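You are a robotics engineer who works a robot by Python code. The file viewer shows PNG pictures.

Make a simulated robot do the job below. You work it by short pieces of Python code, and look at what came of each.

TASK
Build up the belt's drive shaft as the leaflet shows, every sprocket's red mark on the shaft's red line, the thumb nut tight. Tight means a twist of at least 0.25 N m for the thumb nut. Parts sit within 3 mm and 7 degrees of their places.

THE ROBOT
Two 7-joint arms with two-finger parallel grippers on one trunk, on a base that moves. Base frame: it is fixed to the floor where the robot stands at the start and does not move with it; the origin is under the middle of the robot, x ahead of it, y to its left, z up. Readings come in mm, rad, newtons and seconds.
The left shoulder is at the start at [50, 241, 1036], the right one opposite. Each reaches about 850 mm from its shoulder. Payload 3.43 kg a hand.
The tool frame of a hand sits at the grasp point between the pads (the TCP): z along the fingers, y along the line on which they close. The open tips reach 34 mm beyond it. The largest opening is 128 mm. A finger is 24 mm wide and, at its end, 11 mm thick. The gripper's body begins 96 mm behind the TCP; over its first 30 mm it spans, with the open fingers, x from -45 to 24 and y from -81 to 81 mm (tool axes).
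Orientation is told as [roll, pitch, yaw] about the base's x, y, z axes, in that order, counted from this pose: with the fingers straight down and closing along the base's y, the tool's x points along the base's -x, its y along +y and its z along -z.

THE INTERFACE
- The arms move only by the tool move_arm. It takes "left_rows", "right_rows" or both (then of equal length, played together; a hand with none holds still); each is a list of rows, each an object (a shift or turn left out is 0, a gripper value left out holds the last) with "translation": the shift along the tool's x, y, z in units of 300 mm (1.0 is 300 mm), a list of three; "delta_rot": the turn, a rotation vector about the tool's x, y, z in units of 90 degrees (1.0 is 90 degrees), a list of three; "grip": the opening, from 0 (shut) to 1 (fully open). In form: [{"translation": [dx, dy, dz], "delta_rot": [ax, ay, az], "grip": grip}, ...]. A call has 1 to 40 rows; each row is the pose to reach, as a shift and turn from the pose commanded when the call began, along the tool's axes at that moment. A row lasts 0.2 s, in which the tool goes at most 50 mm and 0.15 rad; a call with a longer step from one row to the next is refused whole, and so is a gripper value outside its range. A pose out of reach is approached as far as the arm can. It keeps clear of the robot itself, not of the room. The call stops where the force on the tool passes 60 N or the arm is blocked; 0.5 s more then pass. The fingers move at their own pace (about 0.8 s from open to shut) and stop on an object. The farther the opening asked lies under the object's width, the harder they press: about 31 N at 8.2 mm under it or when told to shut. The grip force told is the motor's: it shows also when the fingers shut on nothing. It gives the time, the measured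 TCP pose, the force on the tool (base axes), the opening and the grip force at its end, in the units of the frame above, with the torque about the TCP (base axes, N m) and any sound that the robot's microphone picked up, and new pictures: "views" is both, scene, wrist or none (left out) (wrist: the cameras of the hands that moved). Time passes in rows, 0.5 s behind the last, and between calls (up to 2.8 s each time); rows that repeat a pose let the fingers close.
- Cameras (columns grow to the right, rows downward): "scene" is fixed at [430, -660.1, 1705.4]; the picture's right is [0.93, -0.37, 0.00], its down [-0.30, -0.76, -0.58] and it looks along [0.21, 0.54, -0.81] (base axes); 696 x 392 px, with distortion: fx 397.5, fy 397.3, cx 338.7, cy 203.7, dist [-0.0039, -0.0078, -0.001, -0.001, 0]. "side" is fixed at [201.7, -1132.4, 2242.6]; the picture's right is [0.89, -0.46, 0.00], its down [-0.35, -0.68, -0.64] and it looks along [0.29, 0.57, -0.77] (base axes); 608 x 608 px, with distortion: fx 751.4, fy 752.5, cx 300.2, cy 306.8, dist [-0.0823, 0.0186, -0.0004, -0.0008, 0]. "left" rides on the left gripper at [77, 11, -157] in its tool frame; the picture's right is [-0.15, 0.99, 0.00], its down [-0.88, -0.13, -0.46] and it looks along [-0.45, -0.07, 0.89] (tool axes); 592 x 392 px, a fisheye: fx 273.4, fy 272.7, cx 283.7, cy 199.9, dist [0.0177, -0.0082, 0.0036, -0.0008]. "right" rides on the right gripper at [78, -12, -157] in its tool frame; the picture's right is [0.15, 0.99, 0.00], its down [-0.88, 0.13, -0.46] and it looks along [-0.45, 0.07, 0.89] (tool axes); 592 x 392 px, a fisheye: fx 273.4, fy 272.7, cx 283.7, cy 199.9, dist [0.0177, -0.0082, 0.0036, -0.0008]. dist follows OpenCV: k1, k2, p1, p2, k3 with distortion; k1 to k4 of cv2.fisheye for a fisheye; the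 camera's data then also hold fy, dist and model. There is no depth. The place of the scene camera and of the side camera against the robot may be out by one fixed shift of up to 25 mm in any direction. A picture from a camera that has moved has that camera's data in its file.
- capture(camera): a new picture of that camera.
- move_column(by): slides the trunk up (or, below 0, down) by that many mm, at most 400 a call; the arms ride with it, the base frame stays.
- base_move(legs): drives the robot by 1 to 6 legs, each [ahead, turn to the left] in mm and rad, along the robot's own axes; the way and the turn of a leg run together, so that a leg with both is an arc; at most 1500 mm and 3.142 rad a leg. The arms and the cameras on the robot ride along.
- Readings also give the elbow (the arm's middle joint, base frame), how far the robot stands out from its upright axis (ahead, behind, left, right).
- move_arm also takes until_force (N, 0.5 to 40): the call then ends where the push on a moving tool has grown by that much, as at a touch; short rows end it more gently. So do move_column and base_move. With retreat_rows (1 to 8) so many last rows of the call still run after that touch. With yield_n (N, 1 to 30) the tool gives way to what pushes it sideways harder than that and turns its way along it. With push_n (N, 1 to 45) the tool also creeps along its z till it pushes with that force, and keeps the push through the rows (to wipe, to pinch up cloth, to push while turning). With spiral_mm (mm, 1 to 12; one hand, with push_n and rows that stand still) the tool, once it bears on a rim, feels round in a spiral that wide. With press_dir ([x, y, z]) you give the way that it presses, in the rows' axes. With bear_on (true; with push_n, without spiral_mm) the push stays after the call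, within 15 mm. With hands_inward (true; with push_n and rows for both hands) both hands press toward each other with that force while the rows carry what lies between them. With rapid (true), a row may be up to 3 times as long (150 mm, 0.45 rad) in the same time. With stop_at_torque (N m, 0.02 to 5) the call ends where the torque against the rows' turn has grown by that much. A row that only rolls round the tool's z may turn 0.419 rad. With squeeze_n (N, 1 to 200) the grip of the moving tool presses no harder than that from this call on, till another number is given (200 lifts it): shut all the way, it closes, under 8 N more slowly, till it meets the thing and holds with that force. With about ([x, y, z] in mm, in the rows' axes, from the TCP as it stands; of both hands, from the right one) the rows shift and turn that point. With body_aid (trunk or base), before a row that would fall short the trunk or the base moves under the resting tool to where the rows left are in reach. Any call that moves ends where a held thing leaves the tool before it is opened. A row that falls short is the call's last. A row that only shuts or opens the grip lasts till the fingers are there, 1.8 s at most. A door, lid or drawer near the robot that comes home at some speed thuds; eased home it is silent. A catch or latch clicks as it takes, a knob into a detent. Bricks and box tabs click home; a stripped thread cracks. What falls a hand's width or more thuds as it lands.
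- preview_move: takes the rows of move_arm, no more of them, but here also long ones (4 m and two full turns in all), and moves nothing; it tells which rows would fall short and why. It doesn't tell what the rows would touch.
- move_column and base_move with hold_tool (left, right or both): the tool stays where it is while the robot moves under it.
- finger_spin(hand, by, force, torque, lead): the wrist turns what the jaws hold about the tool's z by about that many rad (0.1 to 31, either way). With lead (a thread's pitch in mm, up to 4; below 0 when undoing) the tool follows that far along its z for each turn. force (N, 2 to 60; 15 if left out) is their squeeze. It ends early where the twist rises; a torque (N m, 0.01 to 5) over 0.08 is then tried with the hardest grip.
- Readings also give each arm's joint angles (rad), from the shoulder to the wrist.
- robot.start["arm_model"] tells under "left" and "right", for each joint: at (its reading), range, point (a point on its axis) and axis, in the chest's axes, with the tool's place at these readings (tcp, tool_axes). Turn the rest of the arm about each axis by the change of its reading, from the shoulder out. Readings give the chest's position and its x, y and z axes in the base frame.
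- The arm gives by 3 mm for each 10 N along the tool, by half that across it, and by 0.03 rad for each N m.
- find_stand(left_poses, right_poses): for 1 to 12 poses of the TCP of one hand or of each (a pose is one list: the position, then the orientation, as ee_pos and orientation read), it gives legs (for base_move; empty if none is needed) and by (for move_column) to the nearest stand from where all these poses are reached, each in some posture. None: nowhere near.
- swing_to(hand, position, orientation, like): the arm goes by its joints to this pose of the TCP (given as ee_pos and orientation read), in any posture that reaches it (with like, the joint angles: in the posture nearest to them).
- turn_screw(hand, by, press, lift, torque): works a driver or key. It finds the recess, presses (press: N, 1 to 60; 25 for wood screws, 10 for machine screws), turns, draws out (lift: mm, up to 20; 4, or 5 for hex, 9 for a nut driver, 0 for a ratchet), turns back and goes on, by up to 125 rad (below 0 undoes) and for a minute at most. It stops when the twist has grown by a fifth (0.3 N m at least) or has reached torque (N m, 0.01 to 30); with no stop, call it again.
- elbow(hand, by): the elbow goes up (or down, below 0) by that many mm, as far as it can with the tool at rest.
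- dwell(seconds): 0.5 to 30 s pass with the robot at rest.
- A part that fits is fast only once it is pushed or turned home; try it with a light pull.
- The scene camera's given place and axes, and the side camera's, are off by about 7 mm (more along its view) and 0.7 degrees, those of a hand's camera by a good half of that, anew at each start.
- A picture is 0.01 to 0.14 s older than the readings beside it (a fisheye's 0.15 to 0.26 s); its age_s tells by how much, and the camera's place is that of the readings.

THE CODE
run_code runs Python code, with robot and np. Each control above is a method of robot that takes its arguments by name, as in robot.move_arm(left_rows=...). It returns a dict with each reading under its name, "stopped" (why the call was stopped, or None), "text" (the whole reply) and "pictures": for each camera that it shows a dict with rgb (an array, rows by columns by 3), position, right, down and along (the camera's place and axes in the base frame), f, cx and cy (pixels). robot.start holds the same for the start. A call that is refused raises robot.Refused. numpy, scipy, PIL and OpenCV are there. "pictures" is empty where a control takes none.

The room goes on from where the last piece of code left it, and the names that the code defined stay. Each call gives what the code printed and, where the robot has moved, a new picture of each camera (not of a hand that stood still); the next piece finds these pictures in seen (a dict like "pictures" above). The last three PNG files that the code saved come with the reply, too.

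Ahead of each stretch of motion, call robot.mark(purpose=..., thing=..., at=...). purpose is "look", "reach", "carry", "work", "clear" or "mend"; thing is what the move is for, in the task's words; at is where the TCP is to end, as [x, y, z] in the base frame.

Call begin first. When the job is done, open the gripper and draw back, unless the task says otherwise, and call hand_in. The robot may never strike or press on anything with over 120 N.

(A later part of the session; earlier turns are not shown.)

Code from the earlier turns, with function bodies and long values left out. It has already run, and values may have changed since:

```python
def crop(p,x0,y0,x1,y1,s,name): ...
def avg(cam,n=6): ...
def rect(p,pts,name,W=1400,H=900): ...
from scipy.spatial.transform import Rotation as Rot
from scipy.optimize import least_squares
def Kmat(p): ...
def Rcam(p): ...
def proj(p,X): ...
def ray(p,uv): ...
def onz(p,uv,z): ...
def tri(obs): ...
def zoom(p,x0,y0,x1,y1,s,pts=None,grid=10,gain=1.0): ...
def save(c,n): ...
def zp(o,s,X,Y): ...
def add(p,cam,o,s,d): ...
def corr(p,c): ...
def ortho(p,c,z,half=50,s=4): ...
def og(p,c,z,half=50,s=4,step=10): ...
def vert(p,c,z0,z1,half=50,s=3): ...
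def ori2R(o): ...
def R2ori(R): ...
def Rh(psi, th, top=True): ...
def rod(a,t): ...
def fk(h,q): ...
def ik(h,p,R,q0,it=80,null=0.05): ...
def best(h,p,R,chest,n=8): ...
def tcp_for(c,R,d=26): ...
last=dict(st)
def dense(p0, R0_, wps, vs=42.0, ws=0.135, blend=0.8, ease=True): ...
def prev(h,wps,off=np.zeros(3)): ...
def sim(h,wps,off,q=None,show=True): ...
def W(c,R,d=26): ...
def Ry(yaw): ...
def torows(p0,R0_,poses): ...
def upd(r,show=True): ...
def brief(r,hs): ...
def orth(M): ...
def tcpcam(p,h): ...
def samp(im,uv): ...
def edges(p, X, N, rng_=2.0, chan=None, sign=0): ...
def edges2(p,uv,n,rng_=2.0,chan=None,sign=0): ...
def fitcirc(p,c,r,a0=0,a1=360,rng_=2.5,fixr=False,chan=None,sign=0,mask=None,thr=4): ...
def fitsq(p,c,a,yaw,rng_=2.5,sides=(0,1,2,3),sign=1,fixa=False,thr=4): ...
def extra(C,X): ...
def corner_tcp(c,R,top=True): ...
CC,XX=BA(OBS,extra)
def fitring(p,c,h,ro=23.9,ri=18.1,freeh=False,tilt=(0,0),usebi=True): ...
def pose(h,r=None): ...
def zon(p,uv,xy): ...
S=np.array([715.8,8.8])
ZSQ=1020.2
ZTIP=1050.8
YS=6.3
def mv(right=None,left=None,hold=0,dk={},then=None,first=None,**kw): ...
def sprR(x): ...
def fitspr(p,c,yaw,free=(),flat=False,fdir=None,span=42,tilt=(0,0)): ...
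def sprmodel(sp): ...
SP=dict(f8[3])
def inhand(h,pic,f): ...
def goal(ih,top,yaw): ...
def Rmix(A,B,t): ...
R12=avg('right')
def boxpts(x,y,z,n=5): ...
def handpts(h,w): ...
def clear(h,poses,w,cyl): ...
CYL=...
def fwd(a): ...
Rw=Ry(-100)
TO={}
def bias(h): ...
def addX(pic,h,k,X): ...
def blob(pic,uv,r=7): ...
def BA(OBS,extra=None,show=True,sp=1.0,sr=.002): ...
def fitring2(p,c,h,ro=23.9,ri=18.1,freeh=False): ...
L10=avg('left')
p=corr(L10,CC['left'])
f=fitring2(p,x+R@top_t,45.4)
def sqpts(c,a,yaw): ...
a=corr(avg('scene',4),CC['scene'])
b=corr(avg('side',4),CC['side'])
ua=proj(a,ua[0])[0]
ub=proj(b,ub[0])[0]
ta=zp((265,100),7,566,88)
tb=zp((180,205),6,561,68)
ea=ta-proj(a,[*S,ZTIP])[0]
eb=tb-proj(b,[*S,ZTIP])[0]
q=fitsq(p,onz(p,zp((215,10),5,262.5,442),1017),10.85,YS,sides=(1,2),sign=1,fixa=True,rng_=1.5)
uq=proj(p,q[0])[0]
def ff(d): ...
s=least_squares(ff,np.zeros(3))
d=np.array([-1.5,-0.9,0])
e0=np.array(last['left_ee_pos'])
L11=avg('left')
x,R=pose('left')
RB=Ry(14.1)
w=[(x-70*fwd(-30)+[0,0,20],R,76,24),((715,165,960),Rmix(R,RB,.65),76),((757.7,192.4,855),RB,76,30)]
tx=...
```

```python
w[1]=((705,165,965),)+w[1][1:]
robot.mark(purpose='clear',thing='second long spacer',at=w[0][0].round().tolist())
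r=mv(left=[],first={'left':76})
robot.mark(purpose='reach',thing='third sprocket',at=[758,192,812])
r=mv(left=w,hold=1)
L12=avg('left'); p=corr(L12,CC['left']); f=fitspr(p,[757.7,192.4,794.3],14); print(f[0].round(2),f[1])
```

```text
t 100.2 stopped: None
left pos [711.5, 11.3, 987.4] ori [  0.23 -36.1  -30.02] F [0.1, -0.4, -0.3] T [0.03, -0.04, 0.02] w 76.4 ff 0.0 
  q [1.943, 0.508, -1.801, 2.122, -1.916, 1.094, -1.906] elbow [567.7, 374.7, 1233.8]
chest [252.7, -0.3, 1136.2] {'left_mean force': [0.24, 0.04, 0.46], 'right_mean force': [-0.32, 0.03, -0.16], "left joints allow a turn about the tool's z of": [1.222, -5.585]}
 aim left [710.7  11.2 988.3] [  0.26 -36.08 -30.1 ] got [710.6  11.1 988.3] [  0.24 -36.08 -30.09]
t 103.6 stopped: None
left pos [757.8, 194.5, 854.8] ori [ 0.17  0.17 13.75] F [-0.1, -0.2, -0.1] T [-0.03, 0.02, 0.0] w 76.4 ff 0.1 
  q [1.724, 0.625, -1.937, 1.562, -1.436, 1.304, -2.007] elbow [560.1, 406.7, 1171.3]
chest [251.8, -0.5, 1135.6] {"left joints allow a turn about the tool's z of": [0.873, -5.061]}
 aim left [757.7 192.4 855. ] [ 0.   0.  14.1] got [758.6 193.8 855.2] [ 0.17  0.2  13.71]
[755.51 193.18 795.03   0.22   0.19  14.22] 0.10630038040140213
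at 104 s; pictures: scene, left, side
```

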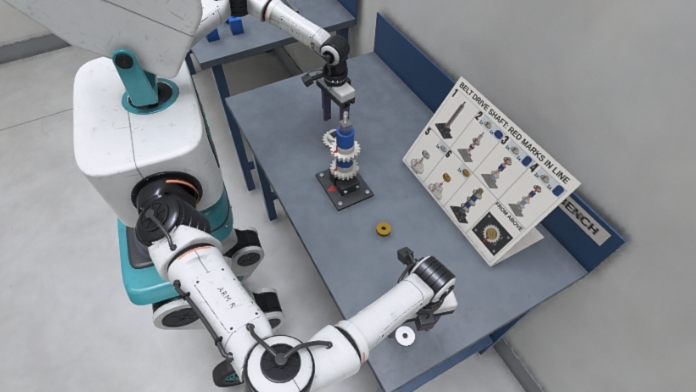

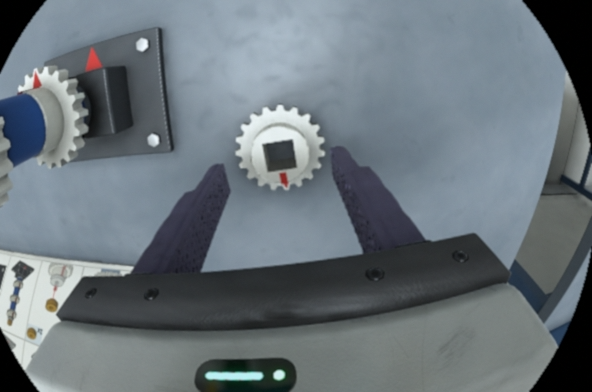

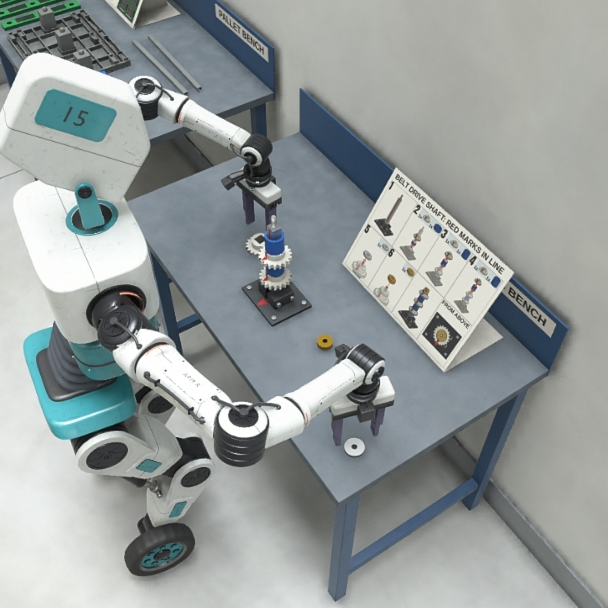

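```python
RB=Ry(14.2); g=np.array([755.5,193.2,779.3])-RB@TO['left']
r=mv(left=[(g,RB,76,16)],hold=1,then={'left':0})
L13=avg('left'); p=corr(L13,CC['left']); fB=fitspr(p,[755.5,193.2,795],14,fdir=14); print(fB[0].round(2),fB[1])
fb=fB[0].copy(); fb[3:5]*=.5; ih=inhand('left',L13,fb); print(ih[0])
tg,Rp=goal(ih,[714.5,9.5,ZTIP+31+5],180+YS); tg=tg+bias('left')
x,R=pose('left')
w=[(x+[0,-3,60],Ry(20),None,35),(tg+[20,90,16],Ry(168),None),(tg+[2,8,9],Rp,None,30),(tg,Rp,None,12)]
ds=dense(x,R,w); clear('left',ds,49,{k:CYL[k] for k in('shaft','disc')}); print([(int(np.linalg.norm((q[0])[:2]-S)),int(q[0][2]-49)) for q in ds]); print(prev('left',w+[(tg-[0,0,70],Rp)])['text'])
```

```text
t 106.3 stopped: None
left pos [755.9, 191.8, 813.3] ori [-0.11 -0.29 14.73] F [0.0, 0.0, -0.1] T [-0.04, -0.03, 0.01] w 48.8 ff 30.6 
  q [1.649, 0.616, -1.962, 1.555, -1.501, 1.223, -1.969] elbow [567.8, 407.2, 1149.7]
chest [251.8, -0.5, 1135.6] {'left_mean force': [0.08, 0.02, 0.27], 'right_mean force': [-0.12, -0.06, 0.07], "left joints allow a turn about the tool's z of": [0.873, -5.061]}
 aim left [755.9 193.6 813.3] [ 0.   0.  14.2] got [755.2 191.7 813.8] [-0.14 -0.29 14.7 ]
[754.12 190.53 795.63   0.28   0.31  14.13] 0.10016040836537525
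[ 1.39329735 -0.81039428 18.1843628 ]
table [19, 35, 61, 83, 98, 111, 123, 136, 149, 162, 175, 188, 201, 214, 227, 239, 252, 265, 278, 291, 304, 315, 321, 320, 317, 312, 308, 308]
shaft [87, 87, 88, 89, 92, 89, 75, 66, 63, 67, 76, 87, 98, 92, 81, 71, 63, 57, 52, 47, 45, 46, 39, 32, 29, 24, 21, 21]
[(186, 767), (186, 783), (184, 809), (180, 831), (176, 846), (171, 859), (166, 871), (161, 884), (156, 897), (151, 910), (147, 923), (142, 936), (137, 949), (132, 962), (127, 975), (122, 987), (118, 1000), (113, 1013), (108, 1026), (103, 1039), (98, 1052), (91, 1063), (74, 1069), (47, 1068), (21, 1065), (5, 1060), (2, 1056), (2, 1056)]
every row is in reach
at 106 s; pictures: scene, left, side
```

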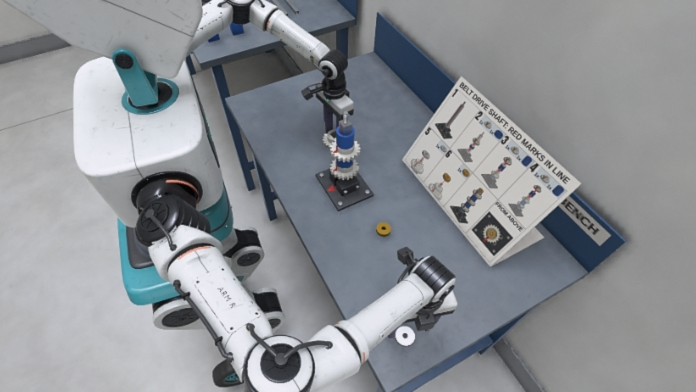

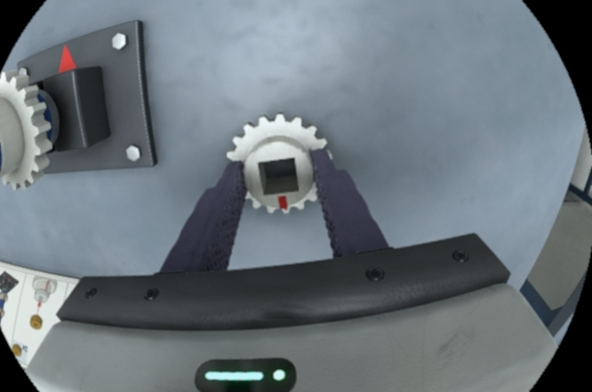

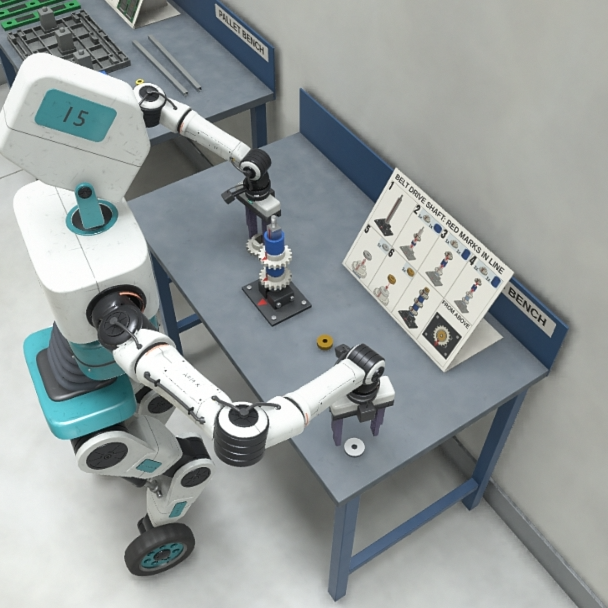

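```python
tg=tg+[2.5,-1,0]
w=[(x+[0,-3,60],Ry(20),None,35),(tg+[20,90,16],Ry(168),None),(tg+[2,8,9],Rp,None,30),(tg,Rp,None,12)]
robot.mark(purpose='carry',thing='third sprocket',at=(tg-[0,0,63]).round().tolist())
r=mv(left=w,hold=1)
L14=avg('left'); p=corr(L14,CC['left']); x,R=pose('left')
f=fitspr(p,x+R@ih[0],186,fdir=6); print(f[0].round(2),f[1],(x+R@ih[0]).round(2))
BL=XX['FL']+XX['BR']-XX['FR']
for X in (XX['BR'],BL):
    uv=blob(L14,proj(p,X)[0],8); print(uv,onz(p,uv,779.3)-X)
save(zoom(L14,215,60,345,240,6,np.vstack([f[2],proj(p,[*S,ZTIP])])),'a.png')
a=corr(avg('scene',4),CC['scene']); b=corr(avg('side',4),CC['side'])
P,N,K=sprmodel(SP); X=np.r_[S,f[0][2]]+P@sprR(f[0]).T
save(np.hstack([zoom(a,320,80,380,150,12,proj(a,X)),zoom(b,245,185,305,255,12,proj(b,X))]),'b.png')
```

```text
t 112.2 stopped: None
left pos [716.3, 8.7, 1105.5] ori [  -0.46   -0.4  -173.43] F [-0.7, 0.6, -1.5] T [0.01, -0.02, 0.01] w 48.8 ff 30.1 
  q [2.274, 0.093, -1.963, 1.241, -0.812, 1.567, 1.114] elbow [545.0, 249.9, 1331.6]
chest [251.9, -0.5, 1136.0] {"left joints allow a turn about the tool's z of": [4.189, -2.269]}
 aim left [ 715.4    7.4 1105.3] [  -0.32   -0.4  -173.13] got [ 716.5    8.9 1105.3] [  -0.51   -0.33 -173.43]
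[ 717.75   10.11 1086.62    0.02    0.37  186.1 ] 0.15819807042440195 [ 717.71   10.03 1087.07]
[312.90610329  79.10012804] [2.90847236 1.27546935 0.07690588]
[243.85124801  89.13094947] [3.01506864 1.68671814 0.11553252]
at 112 s; pictures: scene, left, side, a.png, b.png
```

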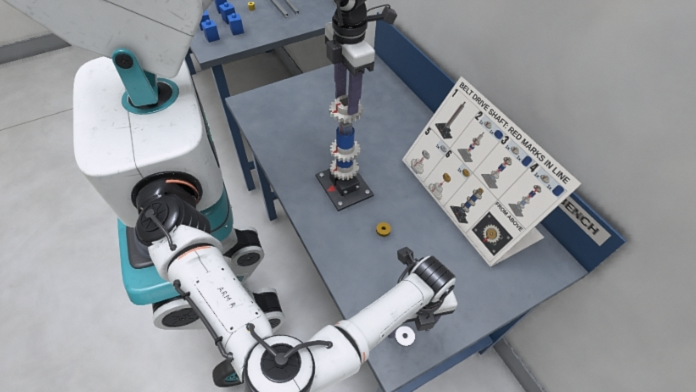

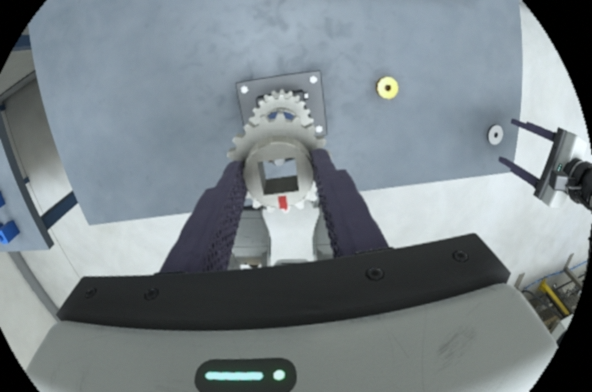

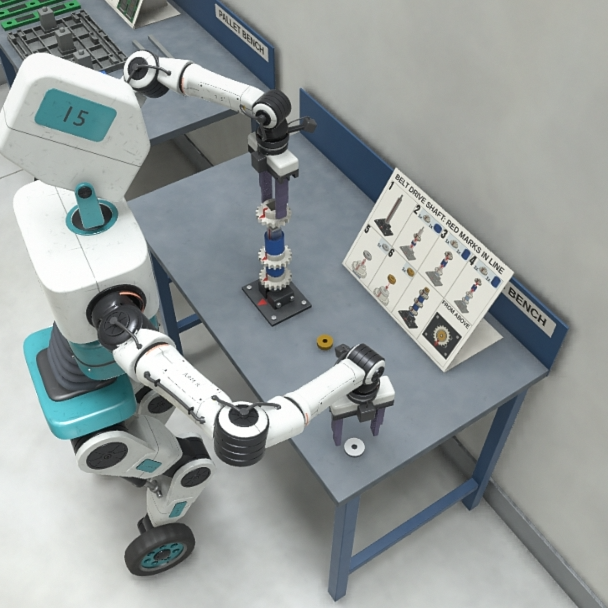

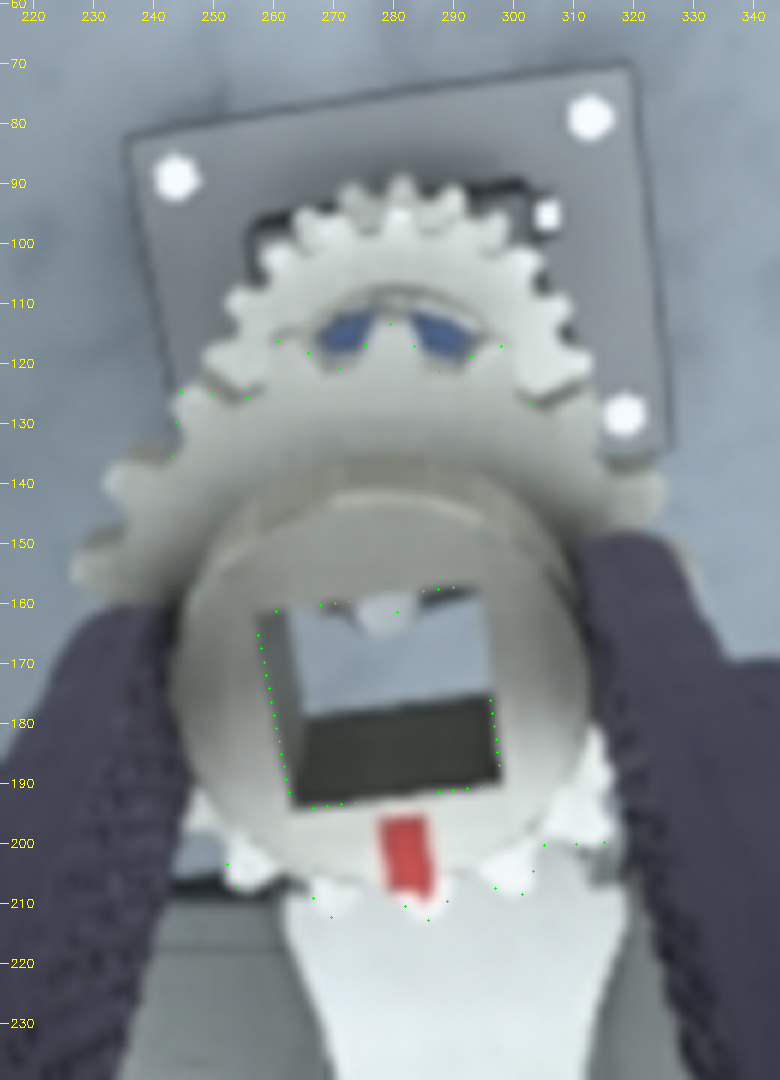

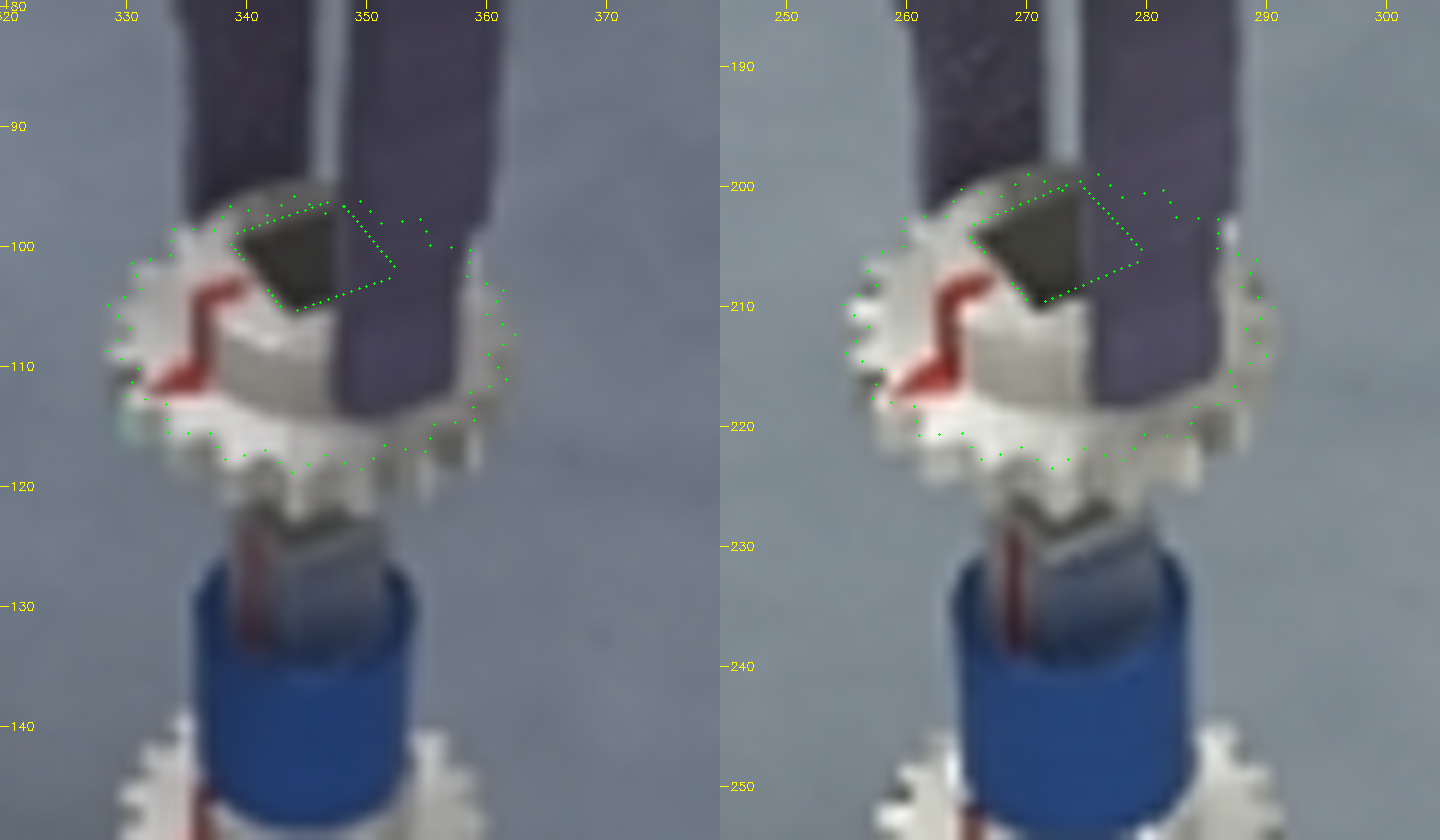

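```python
t=onz(p,(278.6,159.4),ZTIP); print(t)
d=np.r_[(t[:2]*.7+.3*(S+[2.96,1.5]))-[717.73,10.07],0]; print(d)
x,R=pose('left'); e0=np.array(last['left_ee_pos'])
r=mv(left=[(x+d+[0,0,-5],R,None,5),(x+d+[0,0,-32],R,None,5),(x+d+[0,0,-44],R,None,3),(x+d+[0,0,-70],R,None,4.5)],dk=dict(blend=0),until_force=6)
L15=avg('left'); print(pose('left')[0]-x,last['left_ee_pos']-e0)
save(zoom(L15,215,100,345,240,7),'a.png')
```

```text
[ 717.76323581   10.43207878 1050.8       ]
[0.33226507 0.32245515 0.        ]
t 116.0 stopped: stopped in row 16 (left hand): the force on the tool changed by as much as was asked; the commanded pose now lies on the row's line, as far along as the tool got
left pos [716.3, 8.8, 1041.2] ori [  -0.23   -0.57 -173.38] F [-0.2, 0.9, 0.3] T [0.02, -0.02, 0.02] w 48.8 ff 31.3 
  q [2.213, 0.115, -2.026, 1.375, -0.859, 1.408, 1.159] elbow [557.4, 259.5, 1316.4]
chest [251.2, -0.2, 1136.7] {"left joints allow a turn about the tool's z of": [4.363, -2.094], 'stopped in row 16 (left hand)': "the force on the tool changed by as much as was asked; the commanded pose now lies on the row's line, as far along as the tool got"}
 aim left [ 716.9    9.2 1035.3] [  -0.51   -0.33 -173.43] got [ 714.9   10.6 1041.9] [  -0.27   -0.47 -173.45]
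[ -1.62402316   1.72728061 -63.35004644] [  0.    0.1 -64.3]
at 116 s; pictures: scene, left, side, a.png
```

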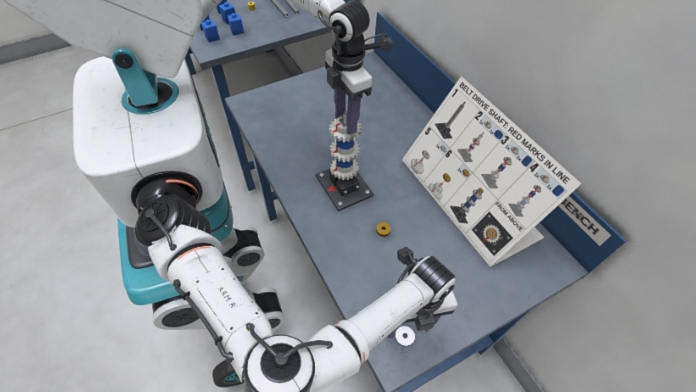

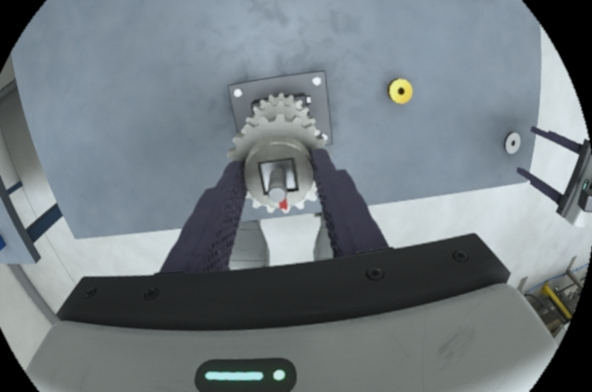

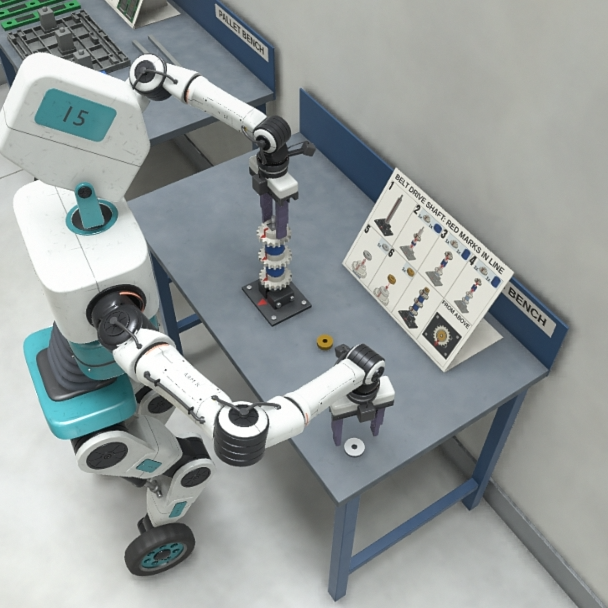

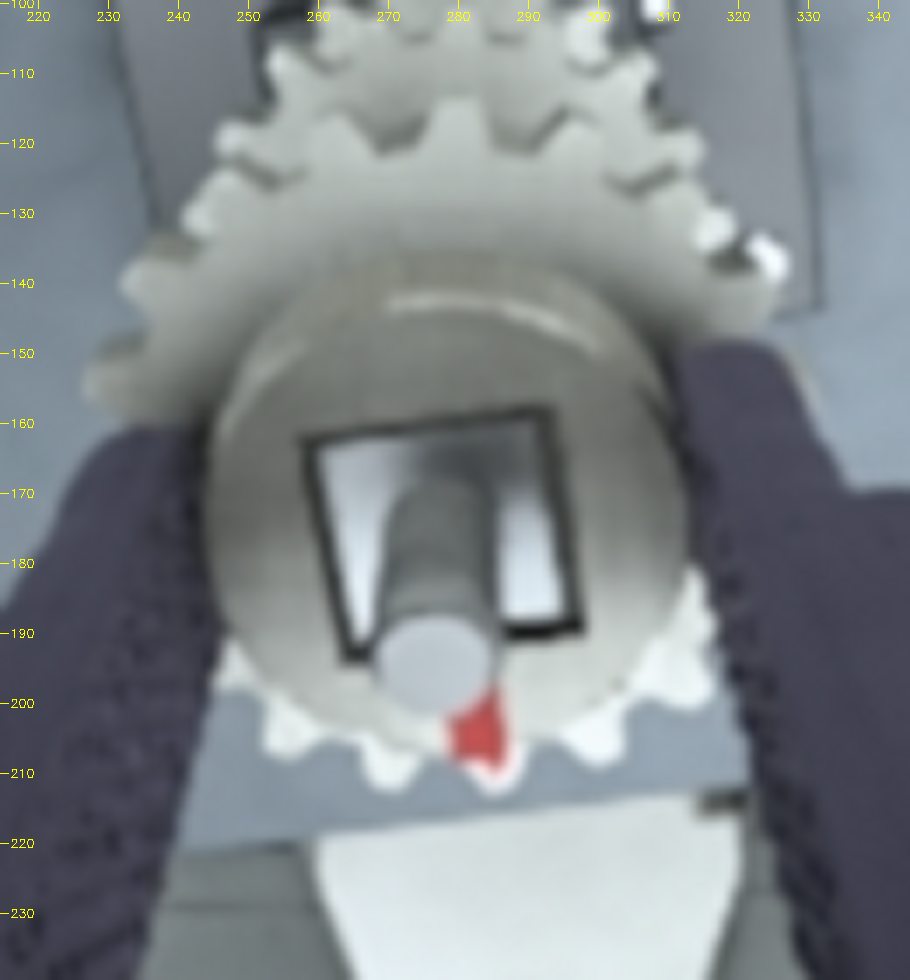

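```python
R17=avg('right'); p=corr(R17,CC['right'])
o=fitcirc(p,onz(p,(285.5,159.5),770.5),23.5,sign=-1,rng_=4); i_=fitcirc(p,o[0],6.5,sign=1); print(o[:3],i_[:3],pose('right')[0])
save(np.hstack([zoom(R12,520,175,555,215,12,grid=0),zoom(L11,70,155,105,195,12,grid=0),zoom(L11,170,102,205,142,12,grid=0)]),'a.png')
x,R=pose('left')
lw=[(x+[0,0,62],R,76,25),((725,255,1100),R,76)]
gw=np.r_[o[0][:2],775]-Rw@TO['right']
print(prev('left',lw)['text']); clear('left',dense(x,R,lw),76,dict(stud=(*S,6,763,1051),hub=(*S,26,763,1022)))
```

```text
(array([ 681.26478088, -457.04872562,  770.5       ]), np.float64(23.054035760324656), np.float64(0.09651342300543675)) (array([ 681.34217574, -456.84803522,  770.5       ]), np.float64(6.061466932656986), np.float64(0.1209370494552795)) [ 680.44816098 -458.90393308  847.48548169]
every row is in reach
stud [29, 29, 29, 23, 16, 23, 57, 95, 135, 168, 185, 188]
hub [9, 9, 20, 37, 45, 46, 57, 86, 122, 154, 171, 173]
at 116 s; pictures: scene, side, a.png
```

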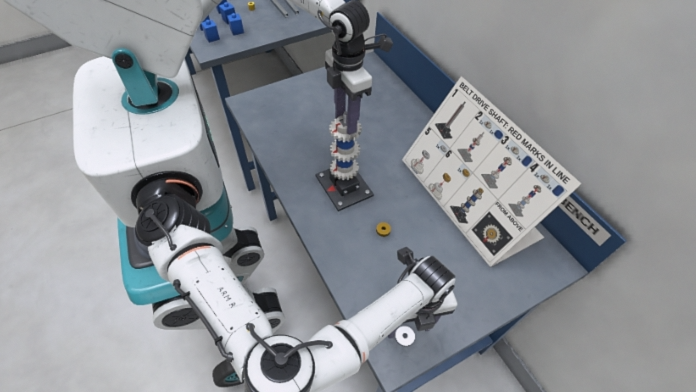

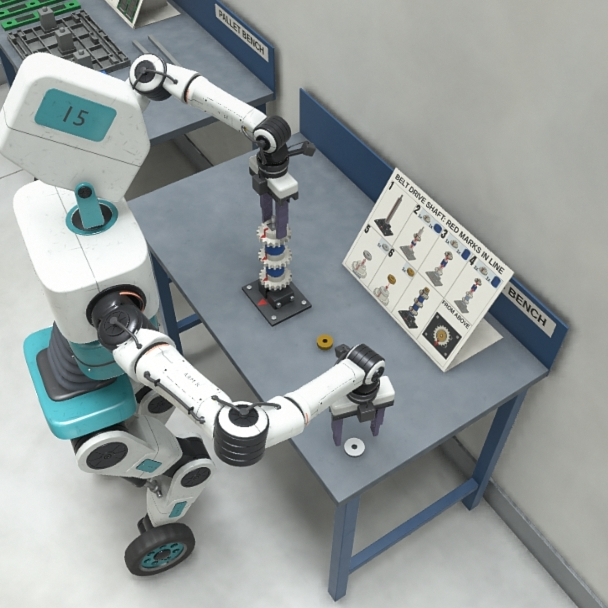

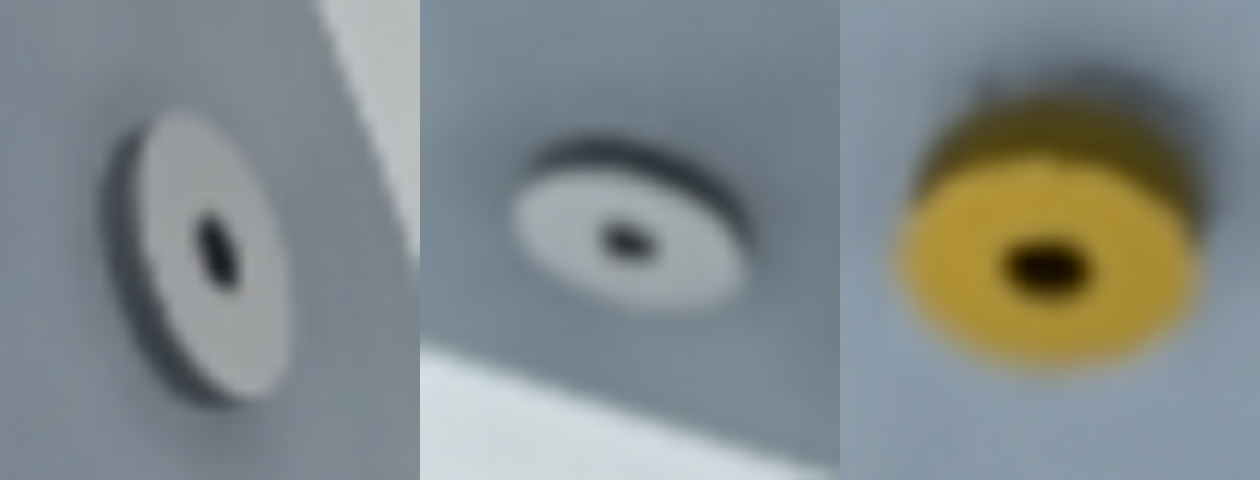

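```python
robot.mark(purpose='clear',thing='third sprocket',at=[725,255,1100])
r=mv(left=[],first={'left':76})
robot.mark(purpose='reach',thing='washer',at=(gw-[0,0,11]).round().tolist())
gw=np.r_[o[0][:2],773]-Rw@TO['right']
r=mv(left=lw,right=[(gw,Rw,66,6)])
x,R=pose('right')
r=mv(right=[(x+[0,0,-16],R,None,2.5)],dk=dict(blend=0),until_force=2.5)
R18=avg('right'); L16=avg('left'); p=corr(R18,CC['right'])
for z in (766,768,770,772):
    o2=fitcirc(p,onz(p,(285,176),z),23,sign=-1,rng_=4); i2=fitcirc(p,o2[0],6.2,sign=1); print(o2[:3],i2[:3])
```

```text
t 116.8 stopped: None
left pos [715.2, 8.9, 1040.6] ori [  -0.23   -0.57 -173.38] F [-0.6, -0.3, 0.9] T [-0.01, -0.01, 0.0] w 75.8 ff 0.0 
  q [2.213, 0.113, -2.025, 1.375, -0.859, 1.408, 1.162] elbow [558.4, 258.8, 1314.8]
chest [251.2, -0.3, 1136.8] {'left_mean force': [0.05, 0.75, 0.38], 'right_mean force': [-0.1, -0.21, 0.12], "left joints allow a turn about the tool's z of": [4.363, -2.094]}
 aim left [ 714.9   10.6 1041.9] [  -0.27   -0.47 -173.45] got [ 715.7    8.2 1041. ] [  -0.3    -0.48 -173.47]
t 119.5 stopped: None
right pos [678.9, -459.2, 805.9] ori [  -0.11    0.29 -100.32] F [0.1, 0.0, -0.8] T [0.01, -0.02, 0.03] w 65.6 ff 0.1 
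  q [1.785, 1.276, -2.138, 1.637, -1.524, 1.204, -1.058] elbow [407.7, -534.6, 1147.8]
left pos [724.4, 256.4, 1100.6] ori [  -0.11   -0.57 -173.38] F [-0.1, -0.2, 0.0] T [0.02, 0.04, 0.0] w 75.8 ff 0.1 
  q [2.375, 0.7, -2.121, 1.52, -0.984, 1.639, 0.784] elbow [481.5, 427.5, 1306.3]
chest [252.3, 0.4, 1136.1] {"left joints allow a turn about the tool's z of": [3.84, -2.269], "right joints allow a turn about the tool's z of": [4.014, -1.92]}
 aim right [ 680.5 -458.5  807. ] [   0.    0. -100.] got [ 680.5 -459.9  805.7] [  -0.11    0.18 -100.28]
 aim left [ 725.  255. 1100.] [  -0.27   -0.47 -173.45] got [ 725.1  256.6 1100.3] [  -0.23   -0.46 -173.55]
t 121.4 stopped: stopped in row 7 (right hand): the force on the tool changed by as much as was asked; the commanded pose now lies on the row's line, as far along as the tool got
right pos [678.9, -458.0, 794.1] ori [  -0.11    0.29 -100.32] F [-0.6, 0.6, 0.4] T [0.0, -0.03, 0.0] w 65.6 ff 0.1 
  q [1.754, 1.265, -2.14, 1.623, -1.527, 1.173, -1.059] elbow [411.8, -528.4, 1143.5]
chest [252.3, 0.6, 1136.1] {"right joints allow a turn about the tool's z of": [4.014, -1.92], 'stopped in row 7 (right hand)': "the force on the tool changed by as much as was asked; the commanded pose now lies on the row's line, as far along as the tool got"}
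 aim right [ 680.5 -459.9  789.7] [  -0.11    0.18 -100.28] got [ 678.9 -458.6  795.7] [  -0.08    0.14 -100.34]
(array([ 679.72368625, -459.64947688,  766.        ]), np.float64(23.552479723311762), np.float64(0.10530169322836436)) (array([ 679.74686819, -459.6319508 ,  766.        ]), np.float64(6.501190358864377), np.float64(0.07976442604104017))
(array([ 679.74770846, -458.76268851,  768.        ]), np.float64(23.295216005525443), np.float64(0.10215929475619312)) (array([ 679.76578359, -458.7458249 ,  768.        ]), np.float64(6.430263894224776), np.float64(0.07872495795210055))
(array([ 679.76536751, -457.87786224,  770.        ]), np.float64(23.041008575364405), np.float64(0.10385248738078623)) (array([ 679.79170525, -457.8637704 ,  770.        ]), np.float64(6.357403833456849), np.float64(0.07884864381690271))
(array([ 679.78534931, -456.99262711,  772.        ]), np.float64(22.784597554109517), np.float64(0.10492516109240313)) (array([ 679.81223588, -456.9775095 ,  772.        ]), np.float64(6.286278511535471), np.float64(0.07611799764197746))
at 121 s; pictures: scene, right, left, side
```

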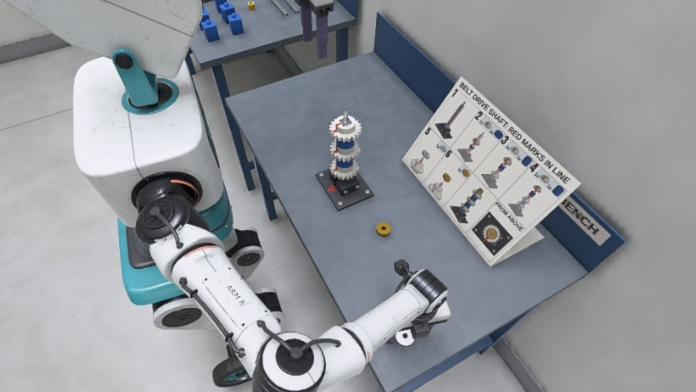

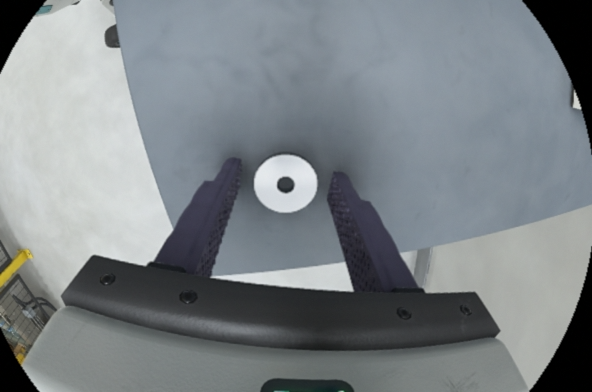

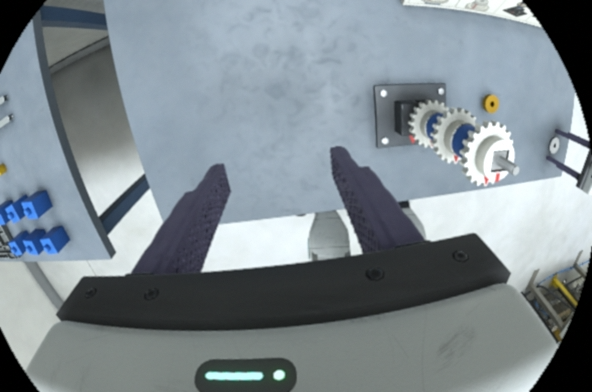

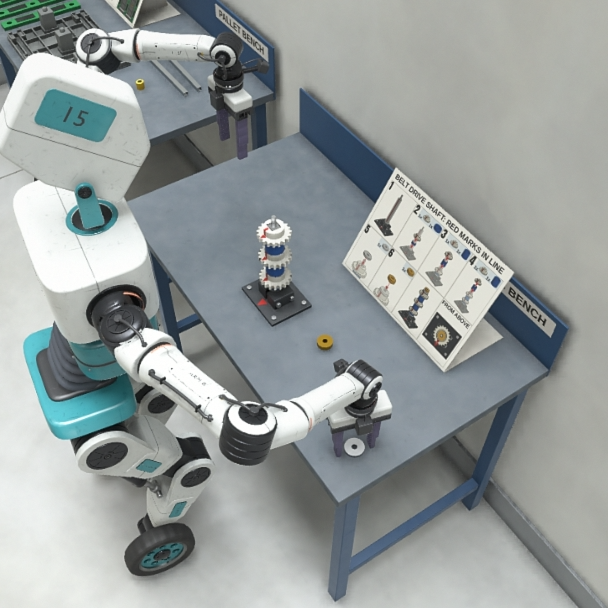

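```python
x,R=pose('right')
r=mv(right=[(x+[0,-0.8,0.7],R,None)],dk=dict(blend=0),then={'right':0},squeeze_n=16)
R19=avg('right'); p=corr(R19,CC['right']); x,R=pose('right')
z=x[2]-27.5
o2=fitcirc(p,onz(p,(285,183),z),23.2,sign=-1,rng_=4); i2=fitcirc(p,o2[0],6.4,sign=1); print(o2[:3],i2[:3]); wt=R.T@(i2[0]-x); print(wt)
save(zoom(R19,235,135,335,230,9,np.vstack([o2[3],i2[3]])),'a.png')
```

```text
t 123.0 stopped: None
right pos [680.7, -459.4, 795.2] ori [  0.     0.29 -99.92] F [-0.6, 0.0, 1.2] T [0.0, 0.01, -0.02] w 43.5 ff 14.9 
  q [1.754, 1.267, -2.138, 1.621, -1.527, 1.176, -1.07] elbow [411.8, -528.4, 1143.5]
chest [252.3, 0.5, 1136.1] {"right joints allow a turn about the tool's z of": [4.014, -1.92]}
 aim right [ 678.9 -459.4  796.4] [  -0.08    0.14 -100.34] got [ 682.  -458.5  795.2] [  0.02   0.23 -99.78]
(array([ 682.93228198, -457.29013785,  767.69555452]), np.float64(23.174689489743947), np.float64(0.08503996432820138)) (array([ 682.91659563, -457.32195772,  767.69555452]), np.float64(6.333838704717751), np.float64(0.0764877455501396))
[ 1.24780026  0.67054983 27.5054314 ]
at 123 s; pictures: scene, right, side, a.png
```

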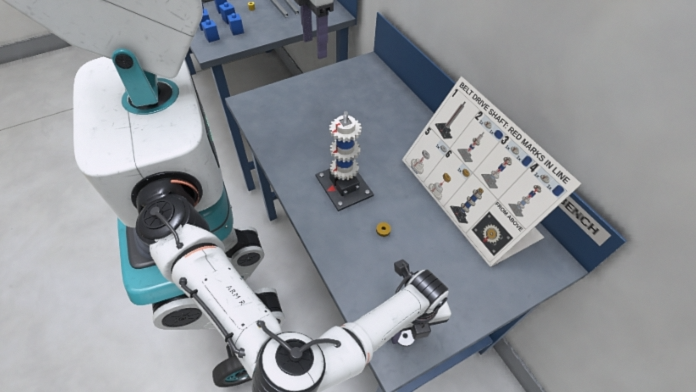

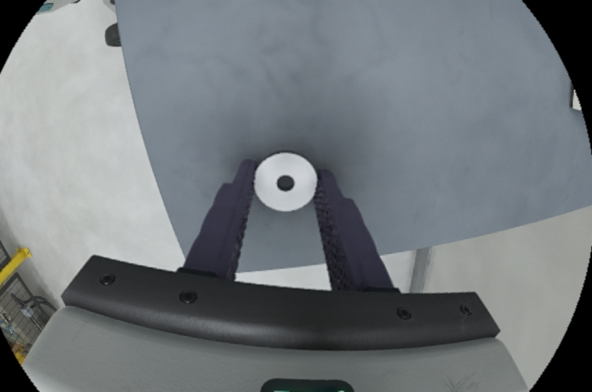

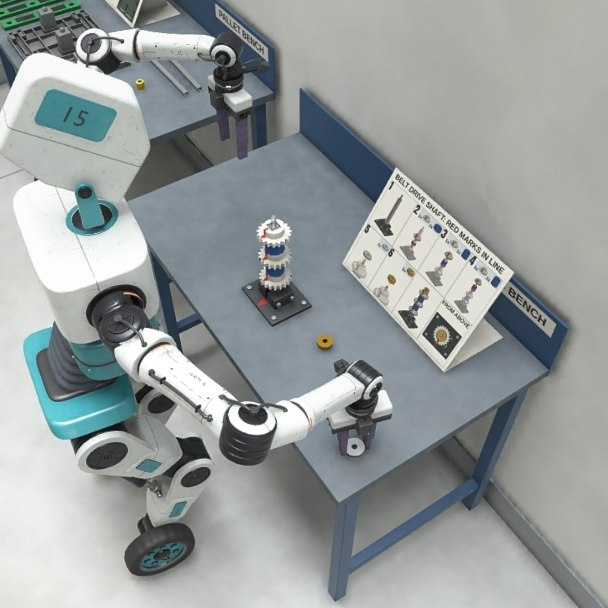

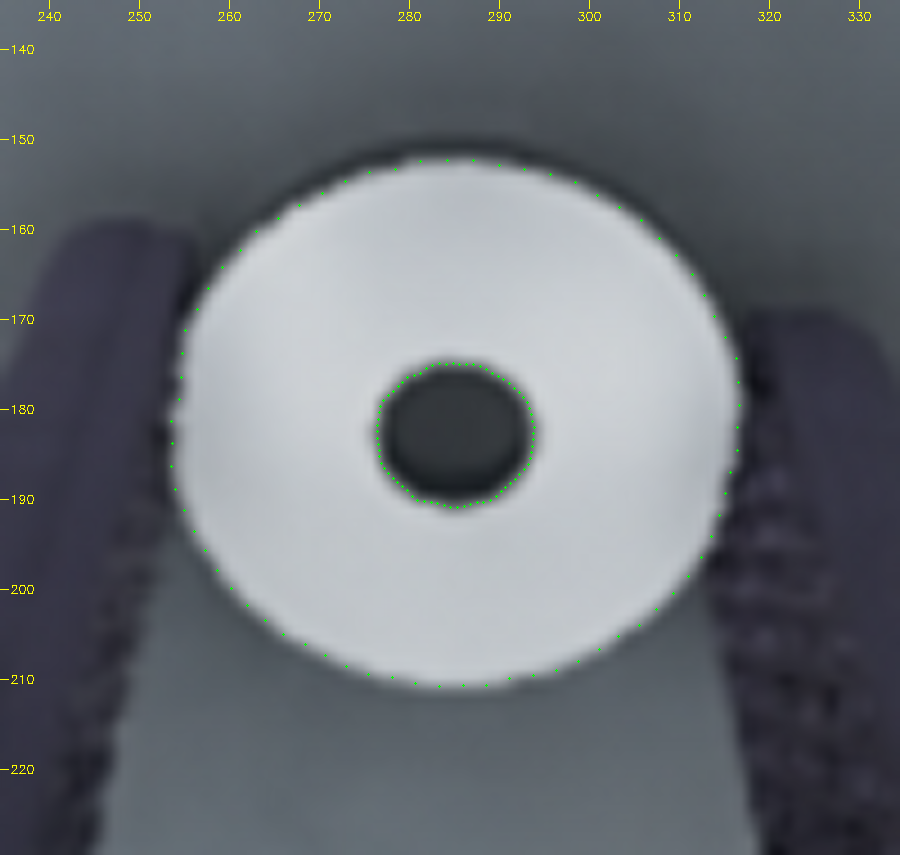

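```python
x,R=pose('right'); Rp=Rot.from_euler('z',10,degrees=True).as_matrix()@R
tg=np.r_[S,ZTIP+7+6]-Rp@wt+bias('right')
w=[(x+[0,12,55],R,None,30),(tg+[-8,-90,14],Rp,None),(tg+[0,-8,9],Rp,None,30),(tg,Rp,None,12)]
print(prev('right',w)['text'])
robot.mark(purpose='carry',thing='washer',at=(tg-[0,0,35]).round().tolist())
r=mv(right=w,hold=1)
R20=avg('right'); L17=avg('left'); p=corr(R20,CC['right']); x,R=pose('right'); print(x+R@wt)
save(zoom(R20,225,110,345,230,8,np.vstack([proj(p,[*S,ZTIP]),proj(p,x+R@wt)])),'a.png'); save(np.hstack([zoom(L16,470,125,560,215,8),zoom(L17,470,125,560,215,8)]),'b.png')
```

```text
every row is in reach
t 127.6 stopped: None
right pos [717.2, 7.3, 1088.7] ori [ -0.34   0.06 -89.95] F [-0.5, 0.9, -1.1] T [-0.03, -0.01, 0.02] w 43.5 ff 14.8 
  q [2.096, 0.103, -1.719, 1.237, -1.045, 1.663, -0.452] elbow [570.7, -252.2, 1288.7]
chest [251.9, -0.4, 1134.7] {"right joints allow a turn about the tool's z of": [3.84, -2.618]}
 aim right [ 715.9    8.  1091.3] [  0.02   0.23 -89.78] got [ 718.5    7.7 1089.1] [ -0.31   0.06 -89.81]
[ 719.04933364    8.95957049 1061.56192846]
at 128 s; pictures: scene, right, side, a.png, b.png
```

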